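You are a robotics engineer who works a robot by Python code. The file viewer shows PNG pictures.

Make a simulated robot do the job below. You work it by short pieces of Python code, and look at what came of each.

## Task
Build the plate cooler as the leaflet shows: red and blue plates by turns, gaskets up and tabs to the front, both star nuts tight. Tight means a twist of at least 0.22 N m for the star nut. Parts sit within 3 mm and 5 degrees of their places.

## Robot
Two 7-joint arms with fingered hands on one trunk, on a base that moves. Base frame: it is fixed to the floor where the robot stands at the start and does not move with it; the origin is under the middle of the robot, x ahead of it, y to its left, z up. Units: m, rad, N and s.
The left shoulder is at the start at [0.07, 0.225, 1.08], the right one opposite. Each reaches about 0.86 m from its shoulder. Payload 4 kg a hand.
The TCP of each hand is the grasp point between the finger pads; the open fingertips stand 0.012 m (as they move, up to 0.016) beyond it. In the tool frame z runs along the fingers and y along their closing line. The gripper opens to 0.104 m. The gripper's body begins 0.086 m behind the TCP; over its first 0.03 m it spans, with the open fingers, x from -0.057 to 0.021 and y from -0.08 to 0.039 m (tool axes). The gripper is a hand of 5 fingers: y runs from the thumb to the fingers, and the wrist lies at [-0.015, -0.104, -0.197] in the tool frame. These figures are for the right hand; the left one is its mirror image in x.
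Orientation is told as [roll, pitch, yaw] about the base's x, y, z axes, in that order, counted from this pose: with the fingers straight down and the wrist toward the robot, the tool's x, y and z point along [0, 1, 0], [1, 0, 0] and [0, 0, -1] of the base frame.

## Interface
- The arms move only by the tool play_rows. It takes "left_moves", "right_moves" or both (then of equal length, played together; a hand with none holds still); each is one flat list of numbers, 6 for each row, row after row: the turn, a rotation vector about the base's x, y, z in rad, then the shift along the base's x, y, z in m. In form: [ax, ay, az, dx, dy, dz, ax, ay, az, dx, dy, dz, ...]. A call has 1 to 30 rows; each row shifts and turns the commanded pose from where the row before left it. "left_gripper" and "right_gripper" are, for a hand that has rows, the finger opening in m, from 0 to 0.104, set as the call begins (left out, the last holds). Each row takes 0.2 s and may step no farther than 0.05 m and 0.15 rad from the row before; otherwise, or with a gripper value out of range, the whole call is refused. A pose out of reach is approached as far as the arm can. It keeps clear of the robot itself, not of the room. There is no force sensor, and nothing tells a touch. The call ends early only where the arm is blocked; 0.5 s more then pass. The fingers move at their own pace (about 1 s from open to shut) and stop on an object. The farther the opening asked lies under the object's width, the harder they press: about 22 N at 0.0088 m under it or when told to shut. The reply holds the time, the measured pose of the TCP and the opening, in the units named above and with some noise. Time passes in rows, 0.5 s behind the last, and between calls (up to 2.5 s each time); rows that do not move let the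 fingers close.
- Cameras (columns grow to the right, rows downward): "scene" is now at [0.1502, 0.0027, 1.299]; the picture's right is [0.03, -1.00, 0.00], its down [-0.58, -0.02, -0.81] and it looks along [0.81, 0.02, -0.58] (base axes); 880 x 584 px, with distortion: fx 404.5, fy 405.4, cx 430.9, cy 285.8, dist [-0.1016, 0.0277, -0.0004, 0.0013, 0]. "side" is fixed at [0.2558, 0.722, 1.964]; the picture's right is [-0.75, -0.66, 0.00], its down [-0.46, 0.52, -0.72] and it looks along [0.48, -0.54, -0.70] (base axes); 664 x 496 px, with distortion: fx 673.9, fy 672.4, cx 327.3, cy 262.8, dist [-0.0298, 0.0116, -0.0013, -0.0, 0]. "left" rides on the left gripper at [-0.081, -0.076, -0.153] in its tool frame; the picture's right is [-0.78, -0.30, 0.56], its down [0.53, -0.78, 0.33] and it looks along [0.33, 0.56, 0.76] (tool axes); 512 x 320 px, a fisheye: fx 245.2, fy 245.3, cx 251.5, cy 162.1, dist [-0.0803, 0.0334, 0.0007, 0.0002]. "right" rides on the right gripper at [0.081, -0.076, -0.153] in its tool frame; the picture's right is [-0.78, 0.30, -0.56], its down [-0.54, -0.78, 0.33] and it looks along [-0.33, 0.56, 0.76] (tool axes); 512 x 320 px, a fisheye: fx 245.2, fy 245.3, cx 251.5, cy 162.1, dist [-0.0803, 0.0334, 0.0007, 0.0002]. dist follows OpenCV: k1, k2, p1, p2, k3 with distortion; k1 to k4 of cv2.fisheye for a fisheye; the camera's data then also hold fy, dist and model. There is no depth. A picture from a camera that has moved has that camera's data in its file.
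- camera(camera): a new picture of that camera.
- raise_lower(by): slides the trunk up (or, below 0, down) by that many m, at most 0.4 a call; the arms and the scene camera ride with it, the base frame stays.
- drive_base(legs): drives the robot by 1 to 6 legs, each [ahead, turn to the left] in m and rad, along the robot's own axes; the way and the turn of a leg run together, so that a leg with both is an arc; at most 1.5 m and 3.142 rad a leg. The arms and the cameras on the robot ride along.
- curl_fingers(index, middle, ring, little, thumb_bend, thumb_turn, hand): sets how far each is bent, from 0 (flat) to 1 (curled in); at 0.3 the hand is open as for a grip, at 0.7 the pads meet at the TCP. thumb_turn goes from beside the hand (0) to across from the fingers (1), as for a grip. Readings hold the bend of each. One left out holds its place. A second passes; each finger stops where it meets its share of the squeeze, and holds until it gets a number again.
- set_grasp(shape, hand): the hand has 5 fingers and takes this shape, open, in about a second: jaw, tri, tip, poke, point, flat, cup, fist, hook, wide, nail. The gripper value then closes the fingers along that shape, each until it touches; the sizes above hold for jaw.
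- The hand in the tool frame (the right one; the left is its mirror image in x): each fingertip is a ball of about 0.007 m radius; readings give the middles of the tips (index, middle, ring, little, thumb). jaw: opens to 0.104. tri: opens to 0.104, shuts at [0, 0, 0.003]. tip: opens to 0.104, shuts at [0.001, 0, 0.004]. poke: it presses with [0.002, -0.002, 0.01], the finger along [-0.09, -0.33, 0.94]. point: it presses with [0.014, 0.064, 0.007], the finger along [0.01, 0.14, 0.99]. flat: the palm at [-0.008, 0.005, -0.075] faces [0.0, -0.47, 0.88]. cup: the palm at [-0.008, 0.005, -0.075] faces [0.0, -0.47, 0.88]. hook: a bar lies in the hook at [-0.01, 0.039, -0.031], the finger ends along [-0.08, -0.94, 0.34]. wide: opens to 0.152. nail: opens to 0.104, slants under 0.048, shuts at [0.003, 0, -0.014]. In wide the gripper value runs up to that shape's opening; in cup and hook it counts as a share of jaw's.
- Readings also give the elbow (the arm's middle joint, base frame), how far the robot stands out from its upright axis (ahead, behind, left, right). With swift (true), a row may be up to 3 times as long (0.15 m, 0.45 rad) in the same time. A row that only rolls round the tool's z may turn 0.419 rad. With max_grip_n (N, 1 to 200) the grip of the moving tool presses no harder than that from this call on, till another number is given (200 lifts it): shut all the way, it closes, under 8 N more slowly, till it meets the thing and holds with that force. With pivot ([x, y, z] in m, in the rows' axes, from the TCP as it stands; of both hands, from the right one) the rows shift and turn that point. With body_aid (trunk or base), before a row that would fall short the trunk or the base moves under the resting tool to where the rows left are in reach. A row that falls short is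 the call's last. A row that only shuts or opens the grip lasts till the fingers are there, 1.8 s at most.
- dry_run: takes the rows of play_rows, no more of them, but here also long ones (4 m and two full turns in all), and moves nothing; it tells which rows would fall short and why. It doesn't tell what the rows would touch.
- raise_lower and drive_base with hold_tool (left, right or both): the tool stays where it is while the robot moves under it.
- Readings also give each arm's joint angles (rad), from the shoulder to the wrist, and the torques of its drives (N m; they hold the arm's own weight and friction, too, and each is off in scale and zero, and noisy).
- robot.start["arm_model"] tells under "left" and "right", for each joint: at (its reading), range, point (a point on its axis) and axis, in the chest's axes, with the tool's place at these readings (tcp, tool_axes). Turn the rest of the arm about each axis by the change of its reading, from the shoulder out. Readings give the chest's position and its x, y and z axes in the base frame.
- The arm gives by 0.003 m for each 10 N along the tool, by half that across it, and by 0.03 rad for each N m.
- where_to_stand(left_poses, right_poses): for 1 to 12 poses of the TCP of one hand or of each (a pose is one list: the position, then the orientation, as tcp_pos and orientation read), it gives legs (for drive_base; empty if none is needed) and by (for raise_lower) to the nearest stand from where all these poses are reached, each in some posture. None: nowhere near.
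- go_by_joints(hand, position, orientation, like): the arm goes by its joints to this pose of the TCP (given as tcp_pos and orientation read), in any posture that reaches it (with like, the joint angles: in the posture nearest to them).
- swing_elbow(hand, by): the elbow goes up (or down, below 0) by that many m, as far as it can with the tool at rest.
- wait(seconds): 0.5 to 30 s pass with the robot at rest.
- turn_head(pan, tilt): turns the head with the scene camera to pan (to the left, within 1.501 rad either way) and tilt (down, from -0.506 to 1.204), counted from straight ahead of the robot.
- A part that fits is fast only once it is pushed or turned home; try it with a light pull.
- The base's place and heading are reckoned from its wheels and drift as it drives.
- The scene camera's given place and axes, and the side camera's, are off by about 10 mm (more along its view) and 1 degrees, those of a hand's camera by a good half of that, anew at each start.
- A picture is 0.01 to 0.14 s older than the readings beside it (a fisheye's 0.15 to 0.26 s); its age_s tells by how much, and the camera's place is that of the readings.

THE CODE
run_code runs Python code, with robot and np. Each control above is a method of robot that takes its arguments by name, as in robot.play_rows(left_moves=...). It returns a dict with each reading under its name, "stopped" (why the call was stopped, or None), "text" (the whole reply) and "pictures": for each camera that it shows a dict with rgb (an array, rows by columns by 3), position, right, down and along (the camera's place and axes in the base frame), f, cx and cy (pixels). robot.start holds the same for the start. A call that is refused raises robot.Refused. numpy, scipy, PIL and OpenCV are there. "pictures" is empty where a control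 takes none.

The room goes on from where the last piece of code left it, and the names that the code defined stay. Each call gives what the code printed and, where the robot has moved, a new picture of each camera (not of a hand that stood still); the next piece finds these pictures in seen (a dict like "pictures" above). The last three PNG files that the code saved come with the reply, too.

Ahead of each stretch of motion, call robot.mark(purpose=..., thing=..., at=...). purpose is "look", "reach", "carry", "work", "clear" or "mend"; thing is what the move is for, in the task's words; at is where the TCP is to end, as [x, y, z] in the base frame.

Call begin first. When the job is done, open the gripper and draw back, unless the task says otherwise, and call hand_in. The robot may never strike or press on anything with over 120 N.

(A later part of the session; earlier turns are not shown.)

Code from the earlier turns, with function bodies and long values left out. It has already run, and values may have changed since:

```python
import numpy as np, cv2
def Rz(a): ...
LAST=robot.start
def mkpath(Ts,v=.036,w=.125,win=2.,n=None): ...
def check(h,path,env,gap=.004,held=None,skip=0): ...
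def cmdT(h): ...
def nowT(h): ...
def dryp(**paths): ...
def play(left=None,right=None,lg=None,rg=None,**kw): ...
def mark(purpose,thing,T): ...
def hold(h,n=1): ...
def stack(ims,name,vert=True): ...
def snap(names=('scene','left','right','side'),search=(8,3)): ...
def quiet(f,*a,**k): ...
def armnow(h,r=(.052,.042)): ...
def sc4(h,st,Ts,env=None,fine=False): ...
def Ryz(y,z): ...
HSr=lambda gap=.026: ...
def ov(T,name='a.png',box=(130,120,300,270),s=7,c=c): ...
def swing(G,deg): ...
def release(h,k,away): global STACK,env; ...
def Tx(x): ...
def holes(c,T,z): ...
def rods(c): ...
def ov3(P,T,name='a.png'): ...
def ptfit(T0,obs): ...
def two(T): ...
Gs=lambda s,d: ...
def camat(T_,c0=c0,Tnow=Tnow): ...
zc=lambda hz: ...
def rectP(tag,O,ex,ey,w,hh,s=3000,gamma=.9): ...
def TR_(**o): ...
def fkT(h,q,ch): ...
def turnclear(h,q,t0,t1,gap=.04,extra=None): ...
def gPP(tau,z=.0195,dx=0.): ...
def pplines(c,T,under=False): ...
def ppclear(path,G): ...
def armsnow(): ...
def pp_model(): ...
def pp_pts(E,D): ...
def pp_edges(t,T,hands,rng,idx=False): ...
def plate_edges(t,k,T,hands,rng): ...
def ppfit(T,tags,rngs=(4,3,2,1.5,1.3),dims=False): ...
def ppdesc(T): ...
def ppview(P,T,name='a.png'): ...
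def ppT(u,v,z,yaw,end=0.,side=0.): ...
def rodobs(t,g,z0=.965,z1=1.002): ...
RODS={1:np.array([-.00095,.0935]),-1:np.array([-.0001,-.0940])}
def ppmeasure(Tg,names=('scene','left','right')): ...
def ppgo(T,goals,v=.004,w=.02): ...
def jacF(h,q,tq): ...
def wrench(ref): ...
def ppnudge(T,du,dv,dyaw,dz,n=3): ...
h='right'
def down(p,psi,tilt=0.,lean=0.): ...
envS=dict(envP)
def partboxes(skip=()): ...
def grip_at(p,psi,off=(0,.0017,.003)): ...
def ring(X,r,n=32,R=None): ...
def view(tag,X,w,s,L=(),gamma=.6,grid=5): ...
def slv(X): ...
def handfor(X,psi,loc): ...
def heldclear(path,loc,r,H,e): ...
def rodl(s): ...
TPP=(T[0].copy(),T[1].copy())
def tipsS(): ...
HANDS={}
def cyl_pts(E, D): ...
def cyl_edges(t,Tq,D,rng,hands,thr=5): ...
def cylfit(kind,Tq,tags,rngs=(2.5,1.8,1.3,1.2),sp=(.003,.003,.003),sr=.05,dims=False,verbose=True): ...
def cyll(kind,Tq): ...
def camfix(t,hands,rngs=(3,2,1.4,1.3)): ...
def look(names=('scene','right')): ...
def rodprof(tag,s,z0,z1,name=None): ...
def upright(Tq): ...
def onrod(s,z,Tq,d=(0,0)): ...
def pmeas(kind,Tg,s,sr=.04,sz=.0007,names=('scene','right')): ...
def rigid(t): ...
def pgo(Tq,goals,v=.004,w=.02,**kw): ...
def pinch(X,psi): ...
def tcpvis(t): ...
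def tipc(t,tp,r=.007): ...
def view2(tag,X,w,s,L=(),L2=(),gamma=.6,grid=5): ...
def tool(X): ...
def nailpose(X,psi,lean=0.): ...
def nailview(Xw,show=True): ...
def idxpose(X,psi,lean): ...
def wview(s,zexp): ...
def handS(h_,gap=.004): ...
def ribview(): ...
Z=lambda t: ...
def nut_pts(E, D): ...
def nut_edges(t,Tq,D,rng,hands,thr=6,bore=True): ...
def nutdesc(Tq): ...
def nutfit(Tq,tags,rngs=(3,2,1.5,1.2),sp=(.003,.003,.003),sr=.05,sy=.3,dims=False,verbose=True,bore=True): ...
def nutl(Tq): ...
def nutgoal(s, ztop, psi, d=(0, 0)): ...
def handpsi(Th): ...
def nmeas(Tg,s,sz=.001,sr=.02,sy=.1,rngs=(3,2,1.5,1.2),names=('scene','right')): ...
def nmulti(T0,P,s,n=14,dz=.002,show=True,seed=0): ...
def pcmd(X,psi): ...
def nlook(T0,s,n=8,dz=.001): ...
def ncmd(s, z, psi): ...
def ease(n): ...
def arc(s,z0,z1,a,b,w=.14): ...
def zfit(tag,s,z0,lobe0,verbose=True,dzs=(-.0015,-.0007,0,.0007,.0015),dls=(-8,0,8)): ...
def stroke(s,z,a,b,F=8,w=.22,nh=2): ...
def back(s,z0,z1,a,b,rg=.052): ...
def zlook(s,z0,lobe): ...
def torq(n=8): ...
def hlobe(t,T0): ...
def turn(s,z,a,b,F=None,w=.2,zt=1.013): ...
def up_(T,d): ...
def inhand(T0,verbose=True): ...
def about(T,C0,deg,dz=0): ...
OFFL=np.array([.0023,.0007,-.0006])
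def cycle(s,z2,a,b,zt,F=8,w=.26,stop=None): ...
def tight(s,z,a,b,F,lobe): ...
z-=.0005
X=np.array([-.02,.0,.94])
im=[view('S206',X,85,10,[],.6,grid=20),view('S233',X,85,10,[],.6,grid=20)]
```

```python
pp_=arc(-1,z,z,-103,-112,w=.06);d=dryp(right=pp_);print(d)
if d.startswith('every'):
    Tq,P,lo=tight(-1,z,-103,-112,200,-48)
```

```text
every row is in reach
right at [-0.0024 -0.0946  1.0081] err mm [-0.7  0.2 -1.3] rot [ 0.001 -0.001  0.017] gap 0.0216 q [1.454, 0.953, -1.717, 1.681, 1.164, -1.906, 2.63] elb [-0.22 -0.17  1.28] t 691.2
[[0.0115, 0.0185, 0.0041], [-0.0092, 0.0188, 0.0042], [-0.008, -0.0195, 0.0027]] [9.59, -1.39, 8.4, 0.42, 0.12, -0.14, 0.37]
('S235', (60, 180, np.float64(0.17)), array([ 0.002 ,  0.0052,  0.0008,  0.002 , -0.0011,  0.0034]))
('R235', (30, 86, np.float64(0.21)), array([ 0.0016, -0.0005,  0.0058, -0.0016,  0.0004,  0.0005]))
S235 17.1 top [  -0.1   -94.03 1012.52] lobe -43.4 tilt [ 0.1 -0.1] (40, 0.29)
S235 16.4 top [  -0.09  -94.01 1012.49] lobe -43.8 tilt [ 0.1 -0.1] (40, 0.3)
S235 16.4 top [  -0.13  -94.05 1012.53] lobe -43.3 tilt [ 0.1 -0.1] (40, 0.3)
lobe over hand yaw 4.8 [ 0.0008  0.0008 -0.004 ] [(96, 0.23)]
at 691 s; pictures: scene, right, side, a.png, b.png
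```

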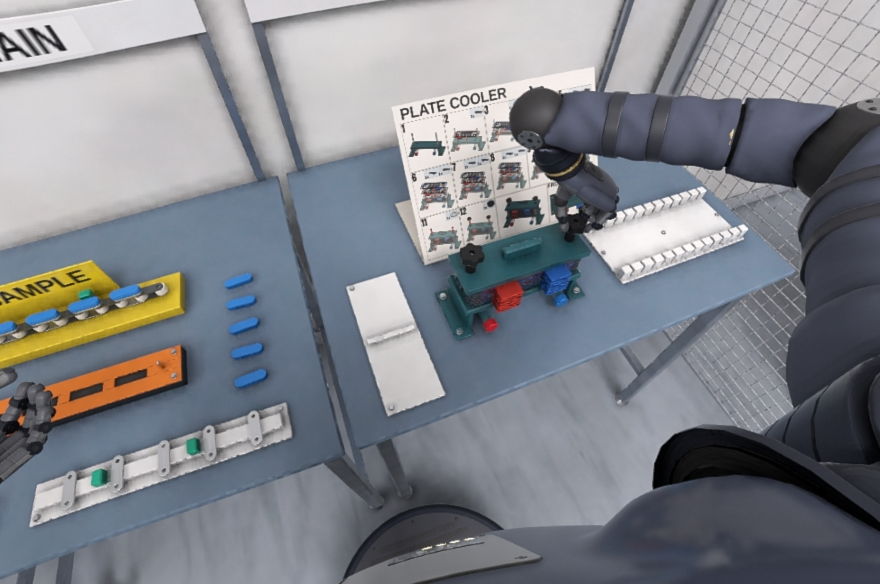

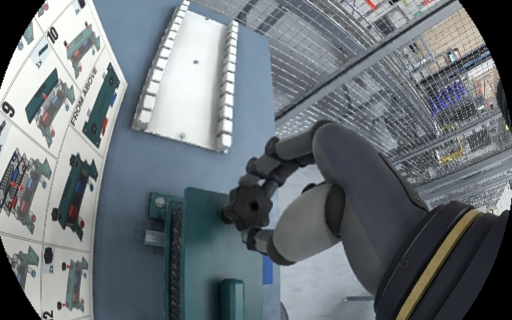

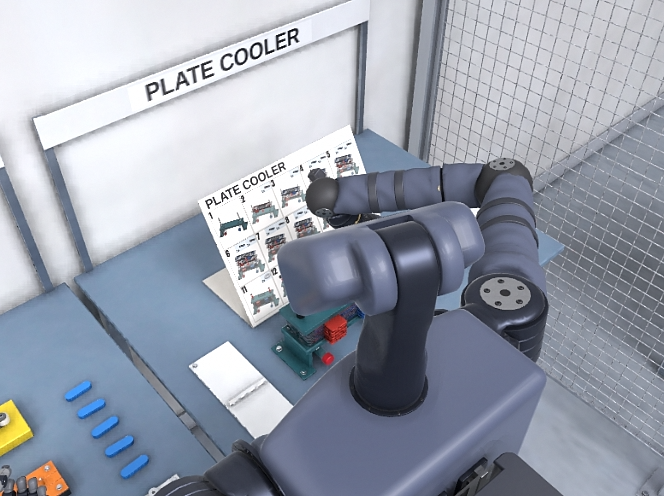

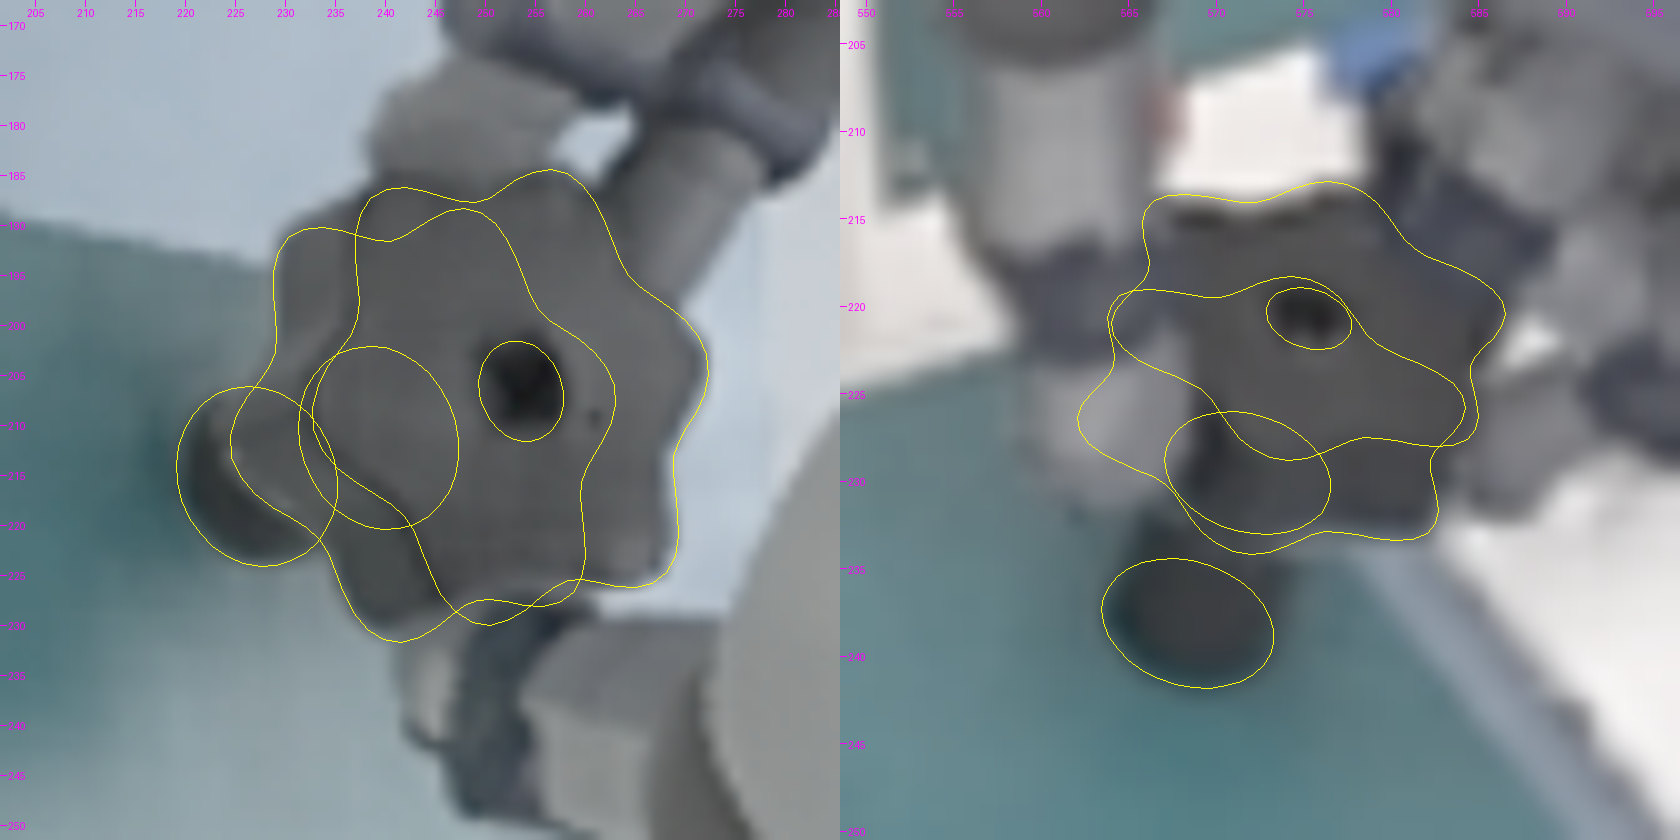

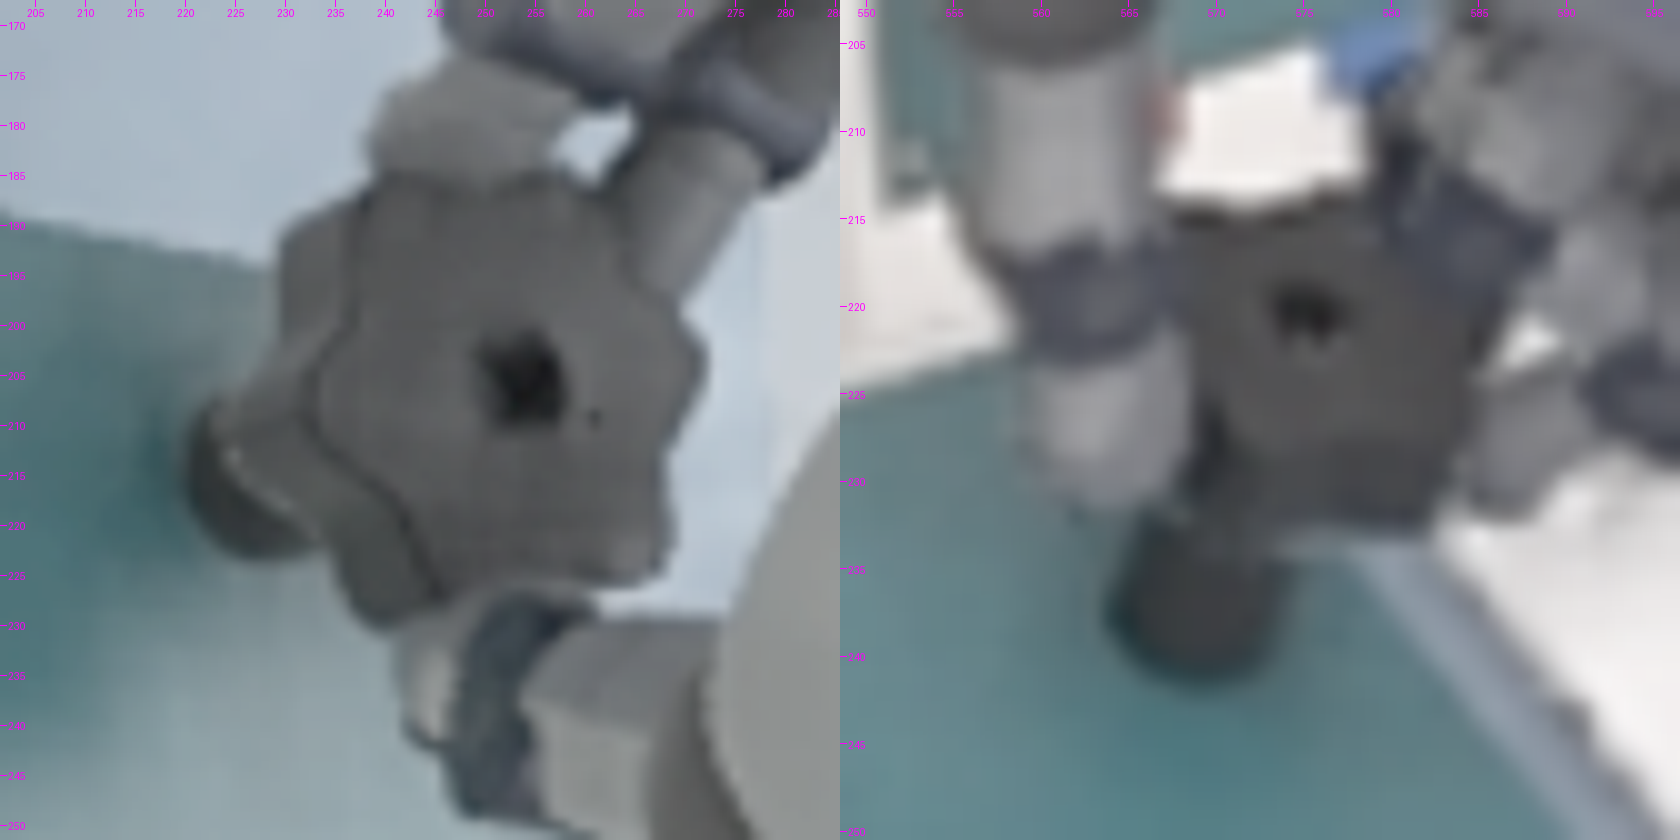

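```python
Tl=zfit(P['scene'],1,1.012,48.4)
OFFC=OFFL.copy();zl=1.0050
a=cmdT(h);A=ncmd(1,zl,8)
W=[a,up_(a,.04),up_(down(A[0],0),.042),A]
p=hold(h,2)+mkpath(W,v=.036,w=.145,win=1.5)[1:]
p=p[:-1]+[up_(A,.002),A]
p2=[A]*4+arc(1,zl,zl,8,-17,w=.06)[1:]
d=dryp(right=p+p2[4:7]);print(len(p),d,check(h,p,envS,gap=.056))
for x in p: print(x[0].round(4),round(handpsi(x)))
```

```text
S235 54.3 top [  -0.96   93.36 1012.78] lobe 49.5 tilt [-0.   0.1] (69, 0.13)
S235 47.2 top [  -0.96   93.38 1012.76] lobe 49.6 tilt [0.  0.1] (69, 0.17)
S235 45.4 top [  -0.97   93.35 1012.79] lobe 49.9 tilt [-0.   0.1] (69, 0.18)
22 every row is in reach ((np.float64(0.0194), 'wshL', 21), (9, None, 0))
[-0.0017 -0.0948  1.0094] -112
[-0.0017 -0.0948  1.0094] -112
[-0.0017 -0.0948  1.0094] -112
[-0.0017 -0.0948  1.0213] -112
[-0.0017 -0.0915  1.0439] -110
[-0.0018 -0.0804  1.0495] -103
[-0.0019 -0.0671  1.0497] -95
[-0.002  -0.0538  1.0498] -88
[-0.0021 -0.0405  1.0499] -80
[-0.0023 -0.0272  1.05  ] -72
[-0.0024 -0.0139  1.0501] -64
[-0.0025 -0.0006  1.0503] -56
[-0.0026  0.0127  1.0504] -48
[-0.0027  0.026   1.0505] -40
[-0.0028  0.0393  1.0506] -32
[-0.0029  0.0525  1.0507] -24
[-0.003   0.0658  1.0509] -16
[-0.0031  0.0791  1.051 ] -8
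[-0.0032  0.0899  1.0446] 0
[-0.0033  0.0928  1.021 ] 6
[-0.0032  0.0928  1.0111] 8
[-0.0032  0.0928  1.0091] 8
at 691 s; pictures: scene, side
```

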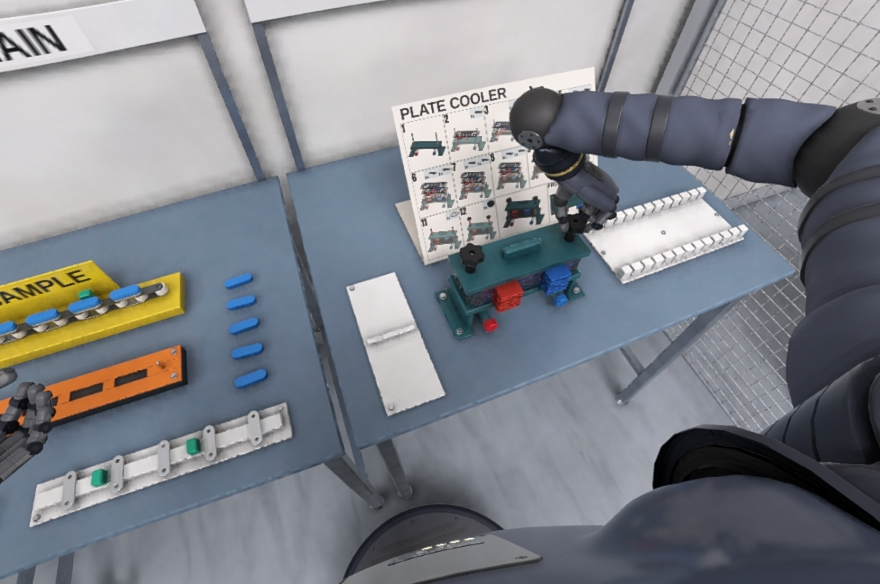

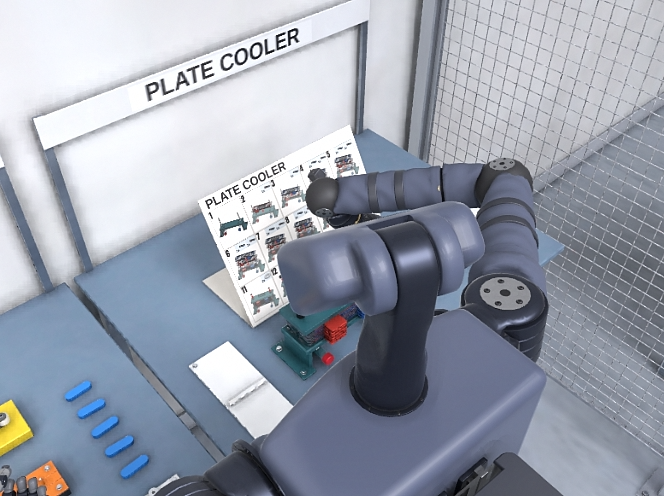

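```python
mark('clear','star nut',up_(a,.04))
play(right=p[:5],rg=.056)
mark('reach','star nut',A)
play(right=p[4:])
mark('work','star nut',p2[-1]);play(right=p2,rg=0,max_grip_n=200)
print(np.array(LAST['right_fingertips'])[[0,1,4]].round(4).tolist(),LAST['right_joint torques'])
P=look();Tq=(np.array([*RODS[1],1.0128]),Rz(np.radians(48)));lo=hlobe(P['right'],Tq)
X=Tq[0]-[0,0,.014];stack([view(P['right'],X,42,10,nutl(Tq),.55),view(P['scene'],X,24,17.5,nutl(Tq),.55)],'a.png',False)
```

```text
right at [ 0.0005 -0.0899  1.0446] err mm [2.3 1.5 0.7] rot [ 0.     0.    -0.002] gap 0.0557 q [1.517, 0.96, -1.707, 1.707, 1.197, -1.96, 2.604] elb [-0.22 -0.18  1.3 ] t 693.5
right at [-0.0027  0.0946  1.0088] err mm [ 0.5  1.8 -0.3] rot [ 0.002 -0.001 -0.001] gap 0.0557 q [1.538, 1.068, -1.895, 2.19, 0.71, -1.0, 1.253] elb [-0.25 -0.19  1.29] t 697.4
right at [-0.0018  0.0972  1.0079] err mm [ 1.5  4.4 -1.2] rot [0.007 0.002 0.009] gap 0.0259 q [1.497, 0.942, -1.845, 2.203, 0.675, -1.36, 1.7] elb [-0.22 -0.17  1.28] t 701.3
[[0.0097, 0.0186, 0.0034], [-0.0094, 0.0224, 0.004], [-0.0069, -0.0212, 0.002]] [8.53, 0.84, 7.87, -0.04, -0.82, -0.91, 0.3]
('S236', (76, 113, np.float64(0.1)), array([ 0.0016,  0.0034,  0.0006,  0.0011, -0.0006,  0.0023]))
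('R236', (66, 83, np.float64(0.1)), array([0.002 , 0.0061, 0.003 , 0.0002, 0.0001, 0.0004]))
lobe over hand yaw 4.5 [-0.003   0.0031 -0.0034] [(89, 0.2)]
at 701 s; pictures: scene, right, side, a.png
```

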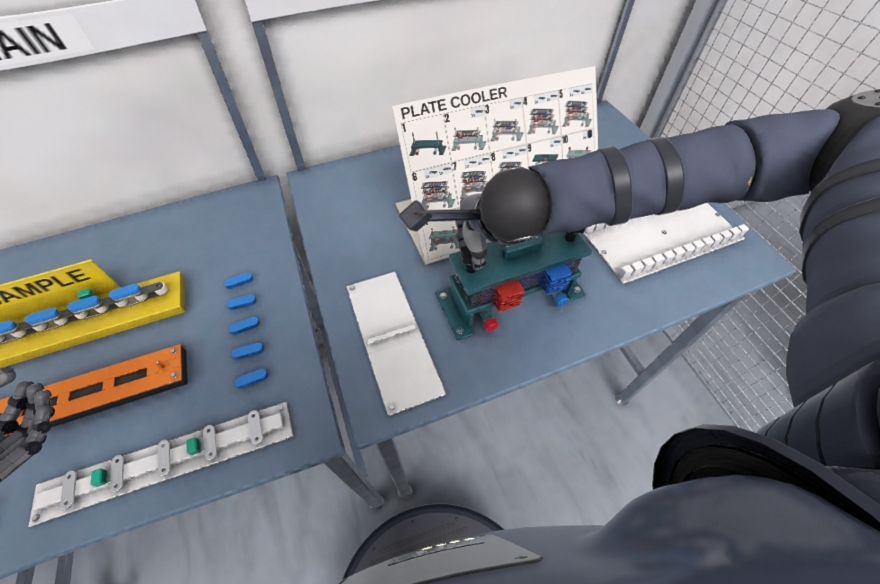

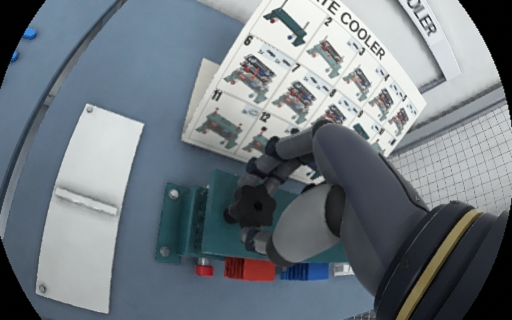

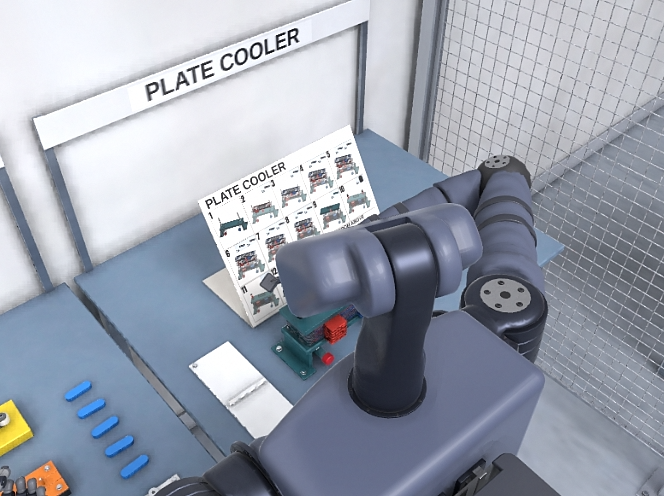

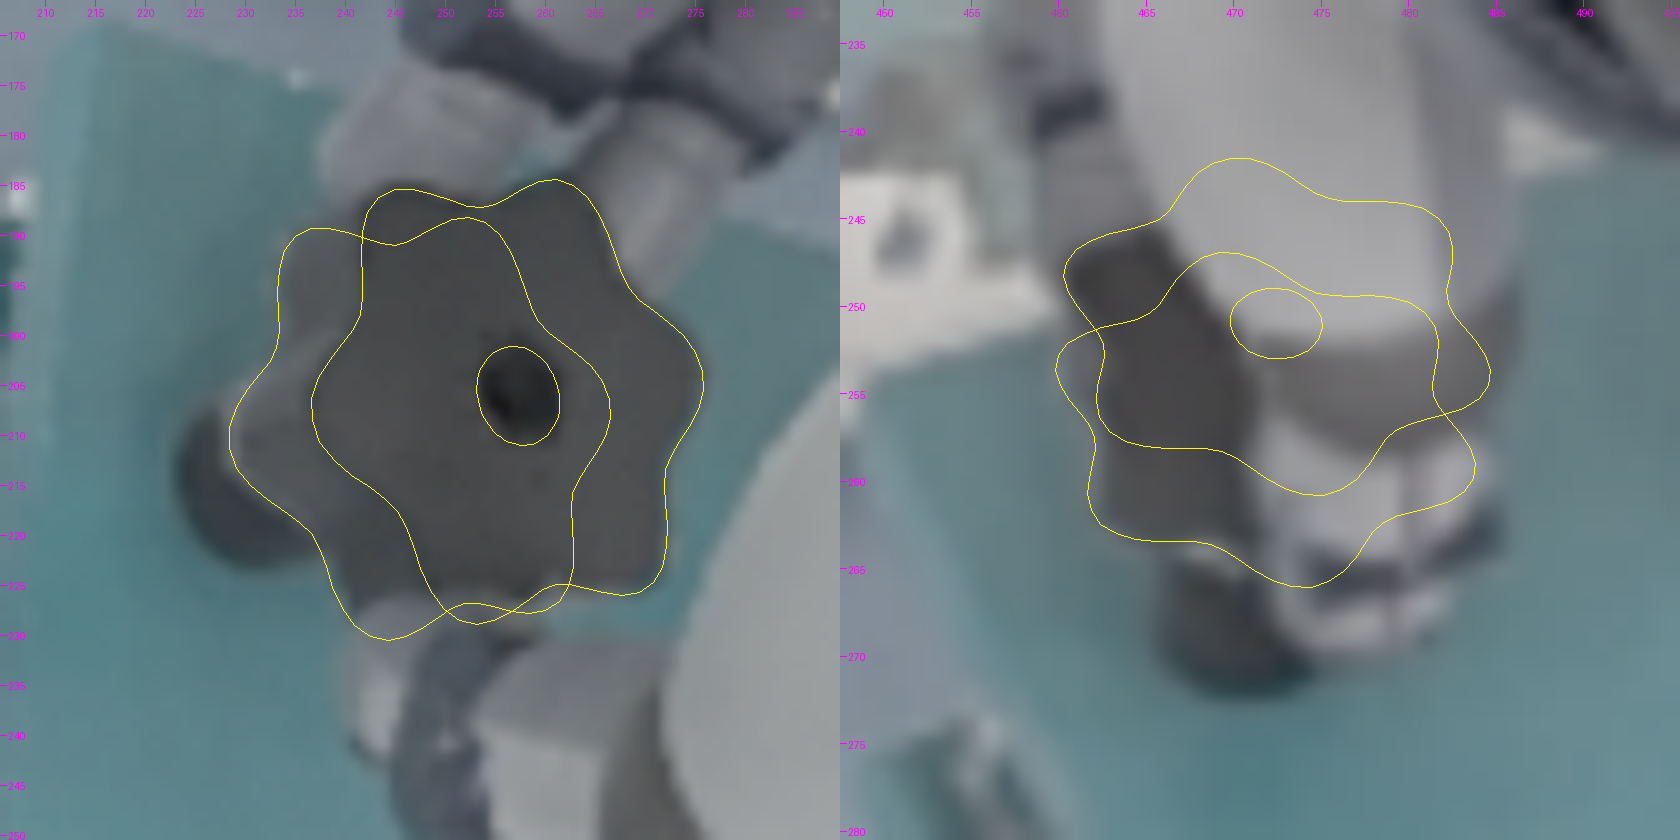

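```python
a=cmdT(h);E=down(np.array([-.15,-.09,1.11]),0)
W=[a,up_(a,.055),E]
p=hold(h,2)+mkpath(W,v=.036,w=.12,win=2.)[1:]
d=dryp(right=p);print(len(p),d,check(h,p,envS,gap=.07))
print(cmdT('left')[0],nowT('left')[0],LAST['left_finger_gap'])
for x in p: print(x[0].round(4),round(handpsi(x)))
assert d.startswith('every')
mark('clear','star nut',E)
play(right=p,left=hold('left',len(p)-1),rg=.07,lg=.07)
P=quiet(snap,('scene','right'));hs=[tipsS(),armnow(h)]
for t in P.values(): HANDS[t]=[hs[0]]
print(camfix(P['scene'],hs))
zfit(P['scene'],1,1.0125,48);zfit(P['scene'],-1,1.0125,13)
X=np.array([-.01,0,.94])
stack([view(P['scene'],X,85,9,[],.6,grid=20)],'a.png',False)
```

```text
14 every row is in reach ((np.float64(0.0258), 'wshL', 1), (9, None, 0))
[-0.059   0.6662  1.0991] [-0.0604  0.6666  1.1   ] 0.0101
[-0.0032  0.0928  1.0091] -17
[-0.0032  0.0928  1.0091] -17
[-0.0032  0.0928  1.0091] -17
[-0.0032  0.0928  1.0179] -17
[-0.004   0.0919  1.0408] -17
[-0.0123  0.0815  1.0625] -16
[-0.0296  0.0599  1.0724] -14
[-0.0497  0.0349  1.0786] -12
[-0.0698  0.01    1.0849] -9
[-0.0898 -0.015   1.0912] -7
[-0.1099 -0.04    1.0975] -5
[-0.1299 -0.065   1.1037] -2
[-0.1446 -0.0833  1.1083] -1
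[-0.15 -0.09  1.11] 0
left at [-0.0606  0.6661  1.1003] err mm [-1.6 -0.1  1.2] rot [-0.    -0.    -0.001] gap 0.0726 q [-0.529, 0.75, 0.771, 2.3, -1.677, 1.332, -0.38] elb [-0.5   0.78  1.09] t 705.4
right at [-0.1492 -0.088   1.1111] err mm [0.8 2.  1.1] rot [ 0.002  0.002 -0.006] gap 0.0686 q [1.73, 2.0, -1.66, 2.452, 1.29, -1.075, 0.485] elb [-0.54 -0.21  1.28] t 705.4
('S237', (102, 184, np.float64(0.15)), array([ 0.0017,  0.0048,  0.0005,  0.0019, -0.001 ,  0.0031]))
S237 40.5 top [  -0.96   93.25 1012.99] lobe 48.2 tilt [0.1 0. ] (69, 0.21)
S237 40.5 top [  -0.97   93.23 1012.98] lobe 48.1 tilt [0.1 0. ] (69, 0.21)
S237 38.9 top [  -0.96   93.24 1012.97] lobe 48.3 tilt [0.1 0. ] (69, 0.22)
S237 44.0 top [  -0.2   -94.14 1013.08] lobe 16.3 tilt [ 0.6 -3.4] (62, 0.16)
S237 44.0 top [  -0.21  -94.15 1013.14] lobe 16.8 tilt [ 0.3 -3.8] (62, 0.16)
S237 44.0 top [  -0.21  -94.14 1013.14] lobe 16.8 tilt [ 0.5 -3.5] (62, 0.16)
at 705 s; pictures: scene, right, left, side, a.png
```

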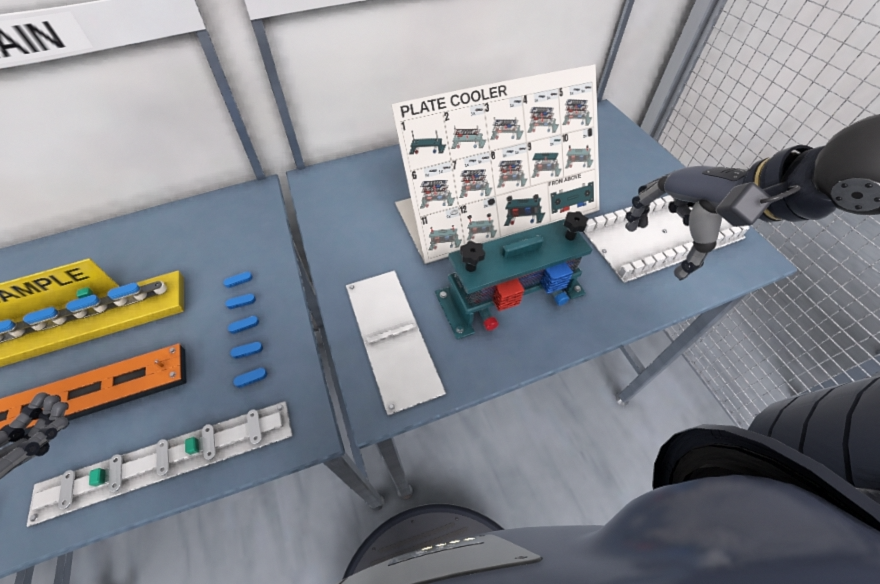

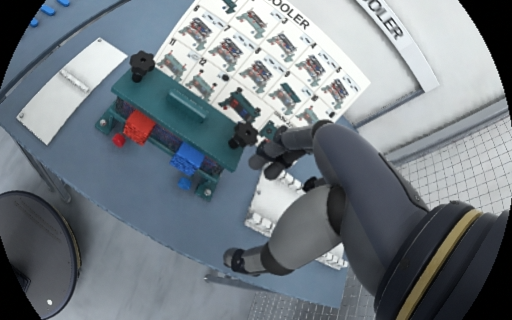

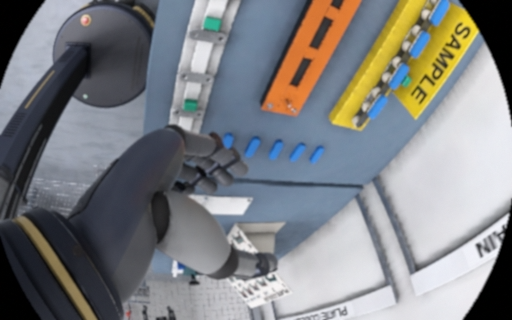

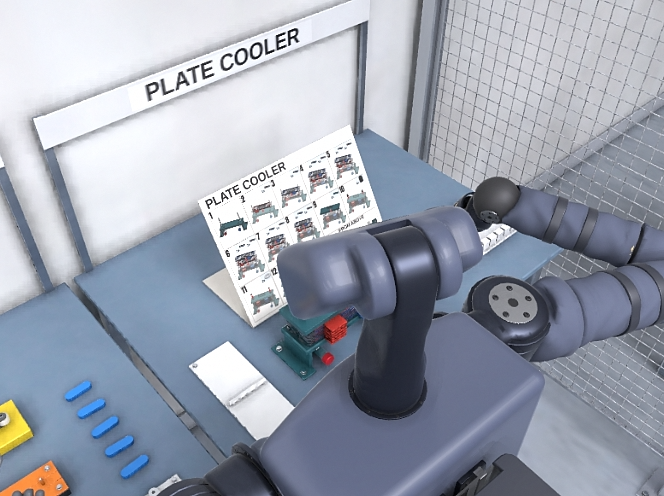

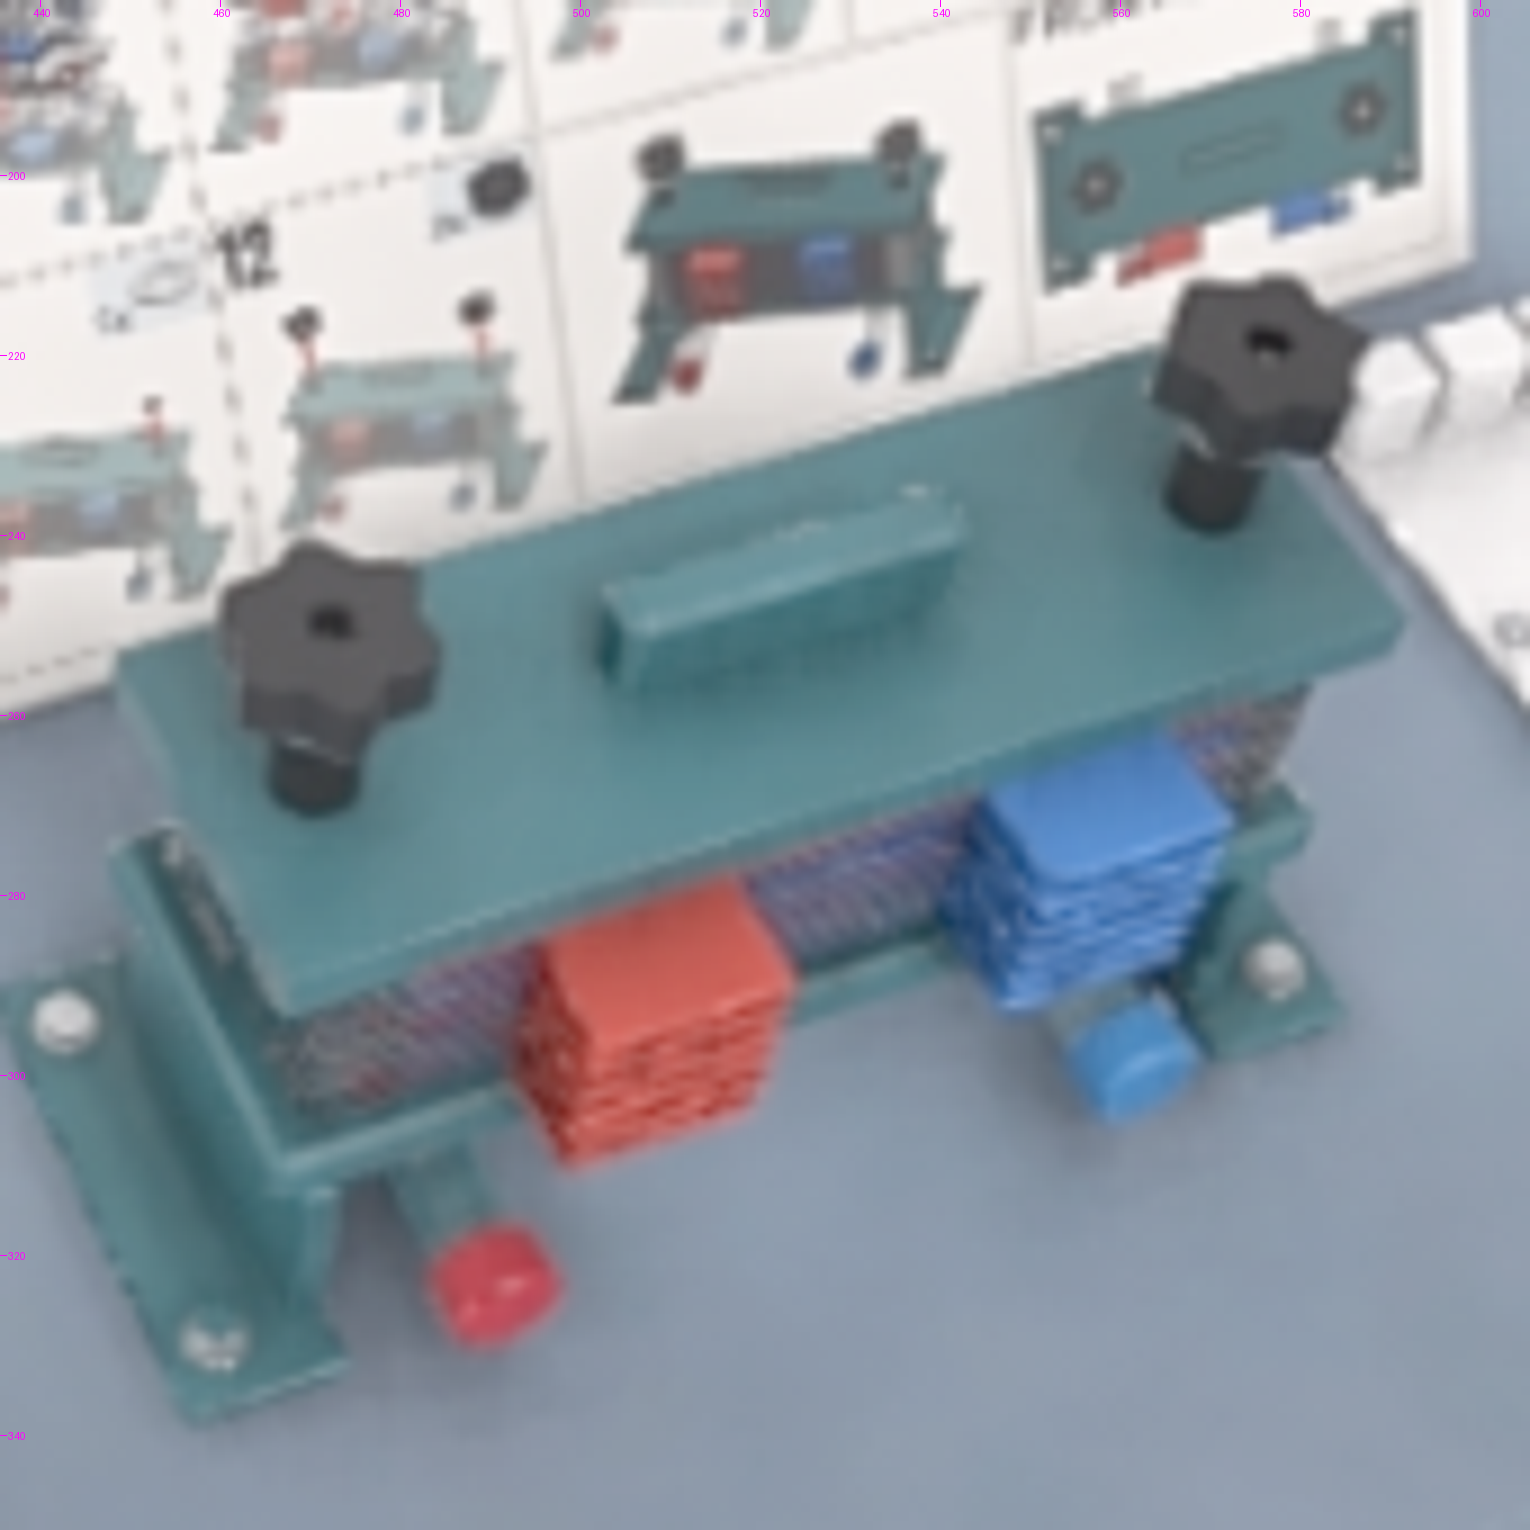

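Request:
hand_in()

```text
Handed in.
```

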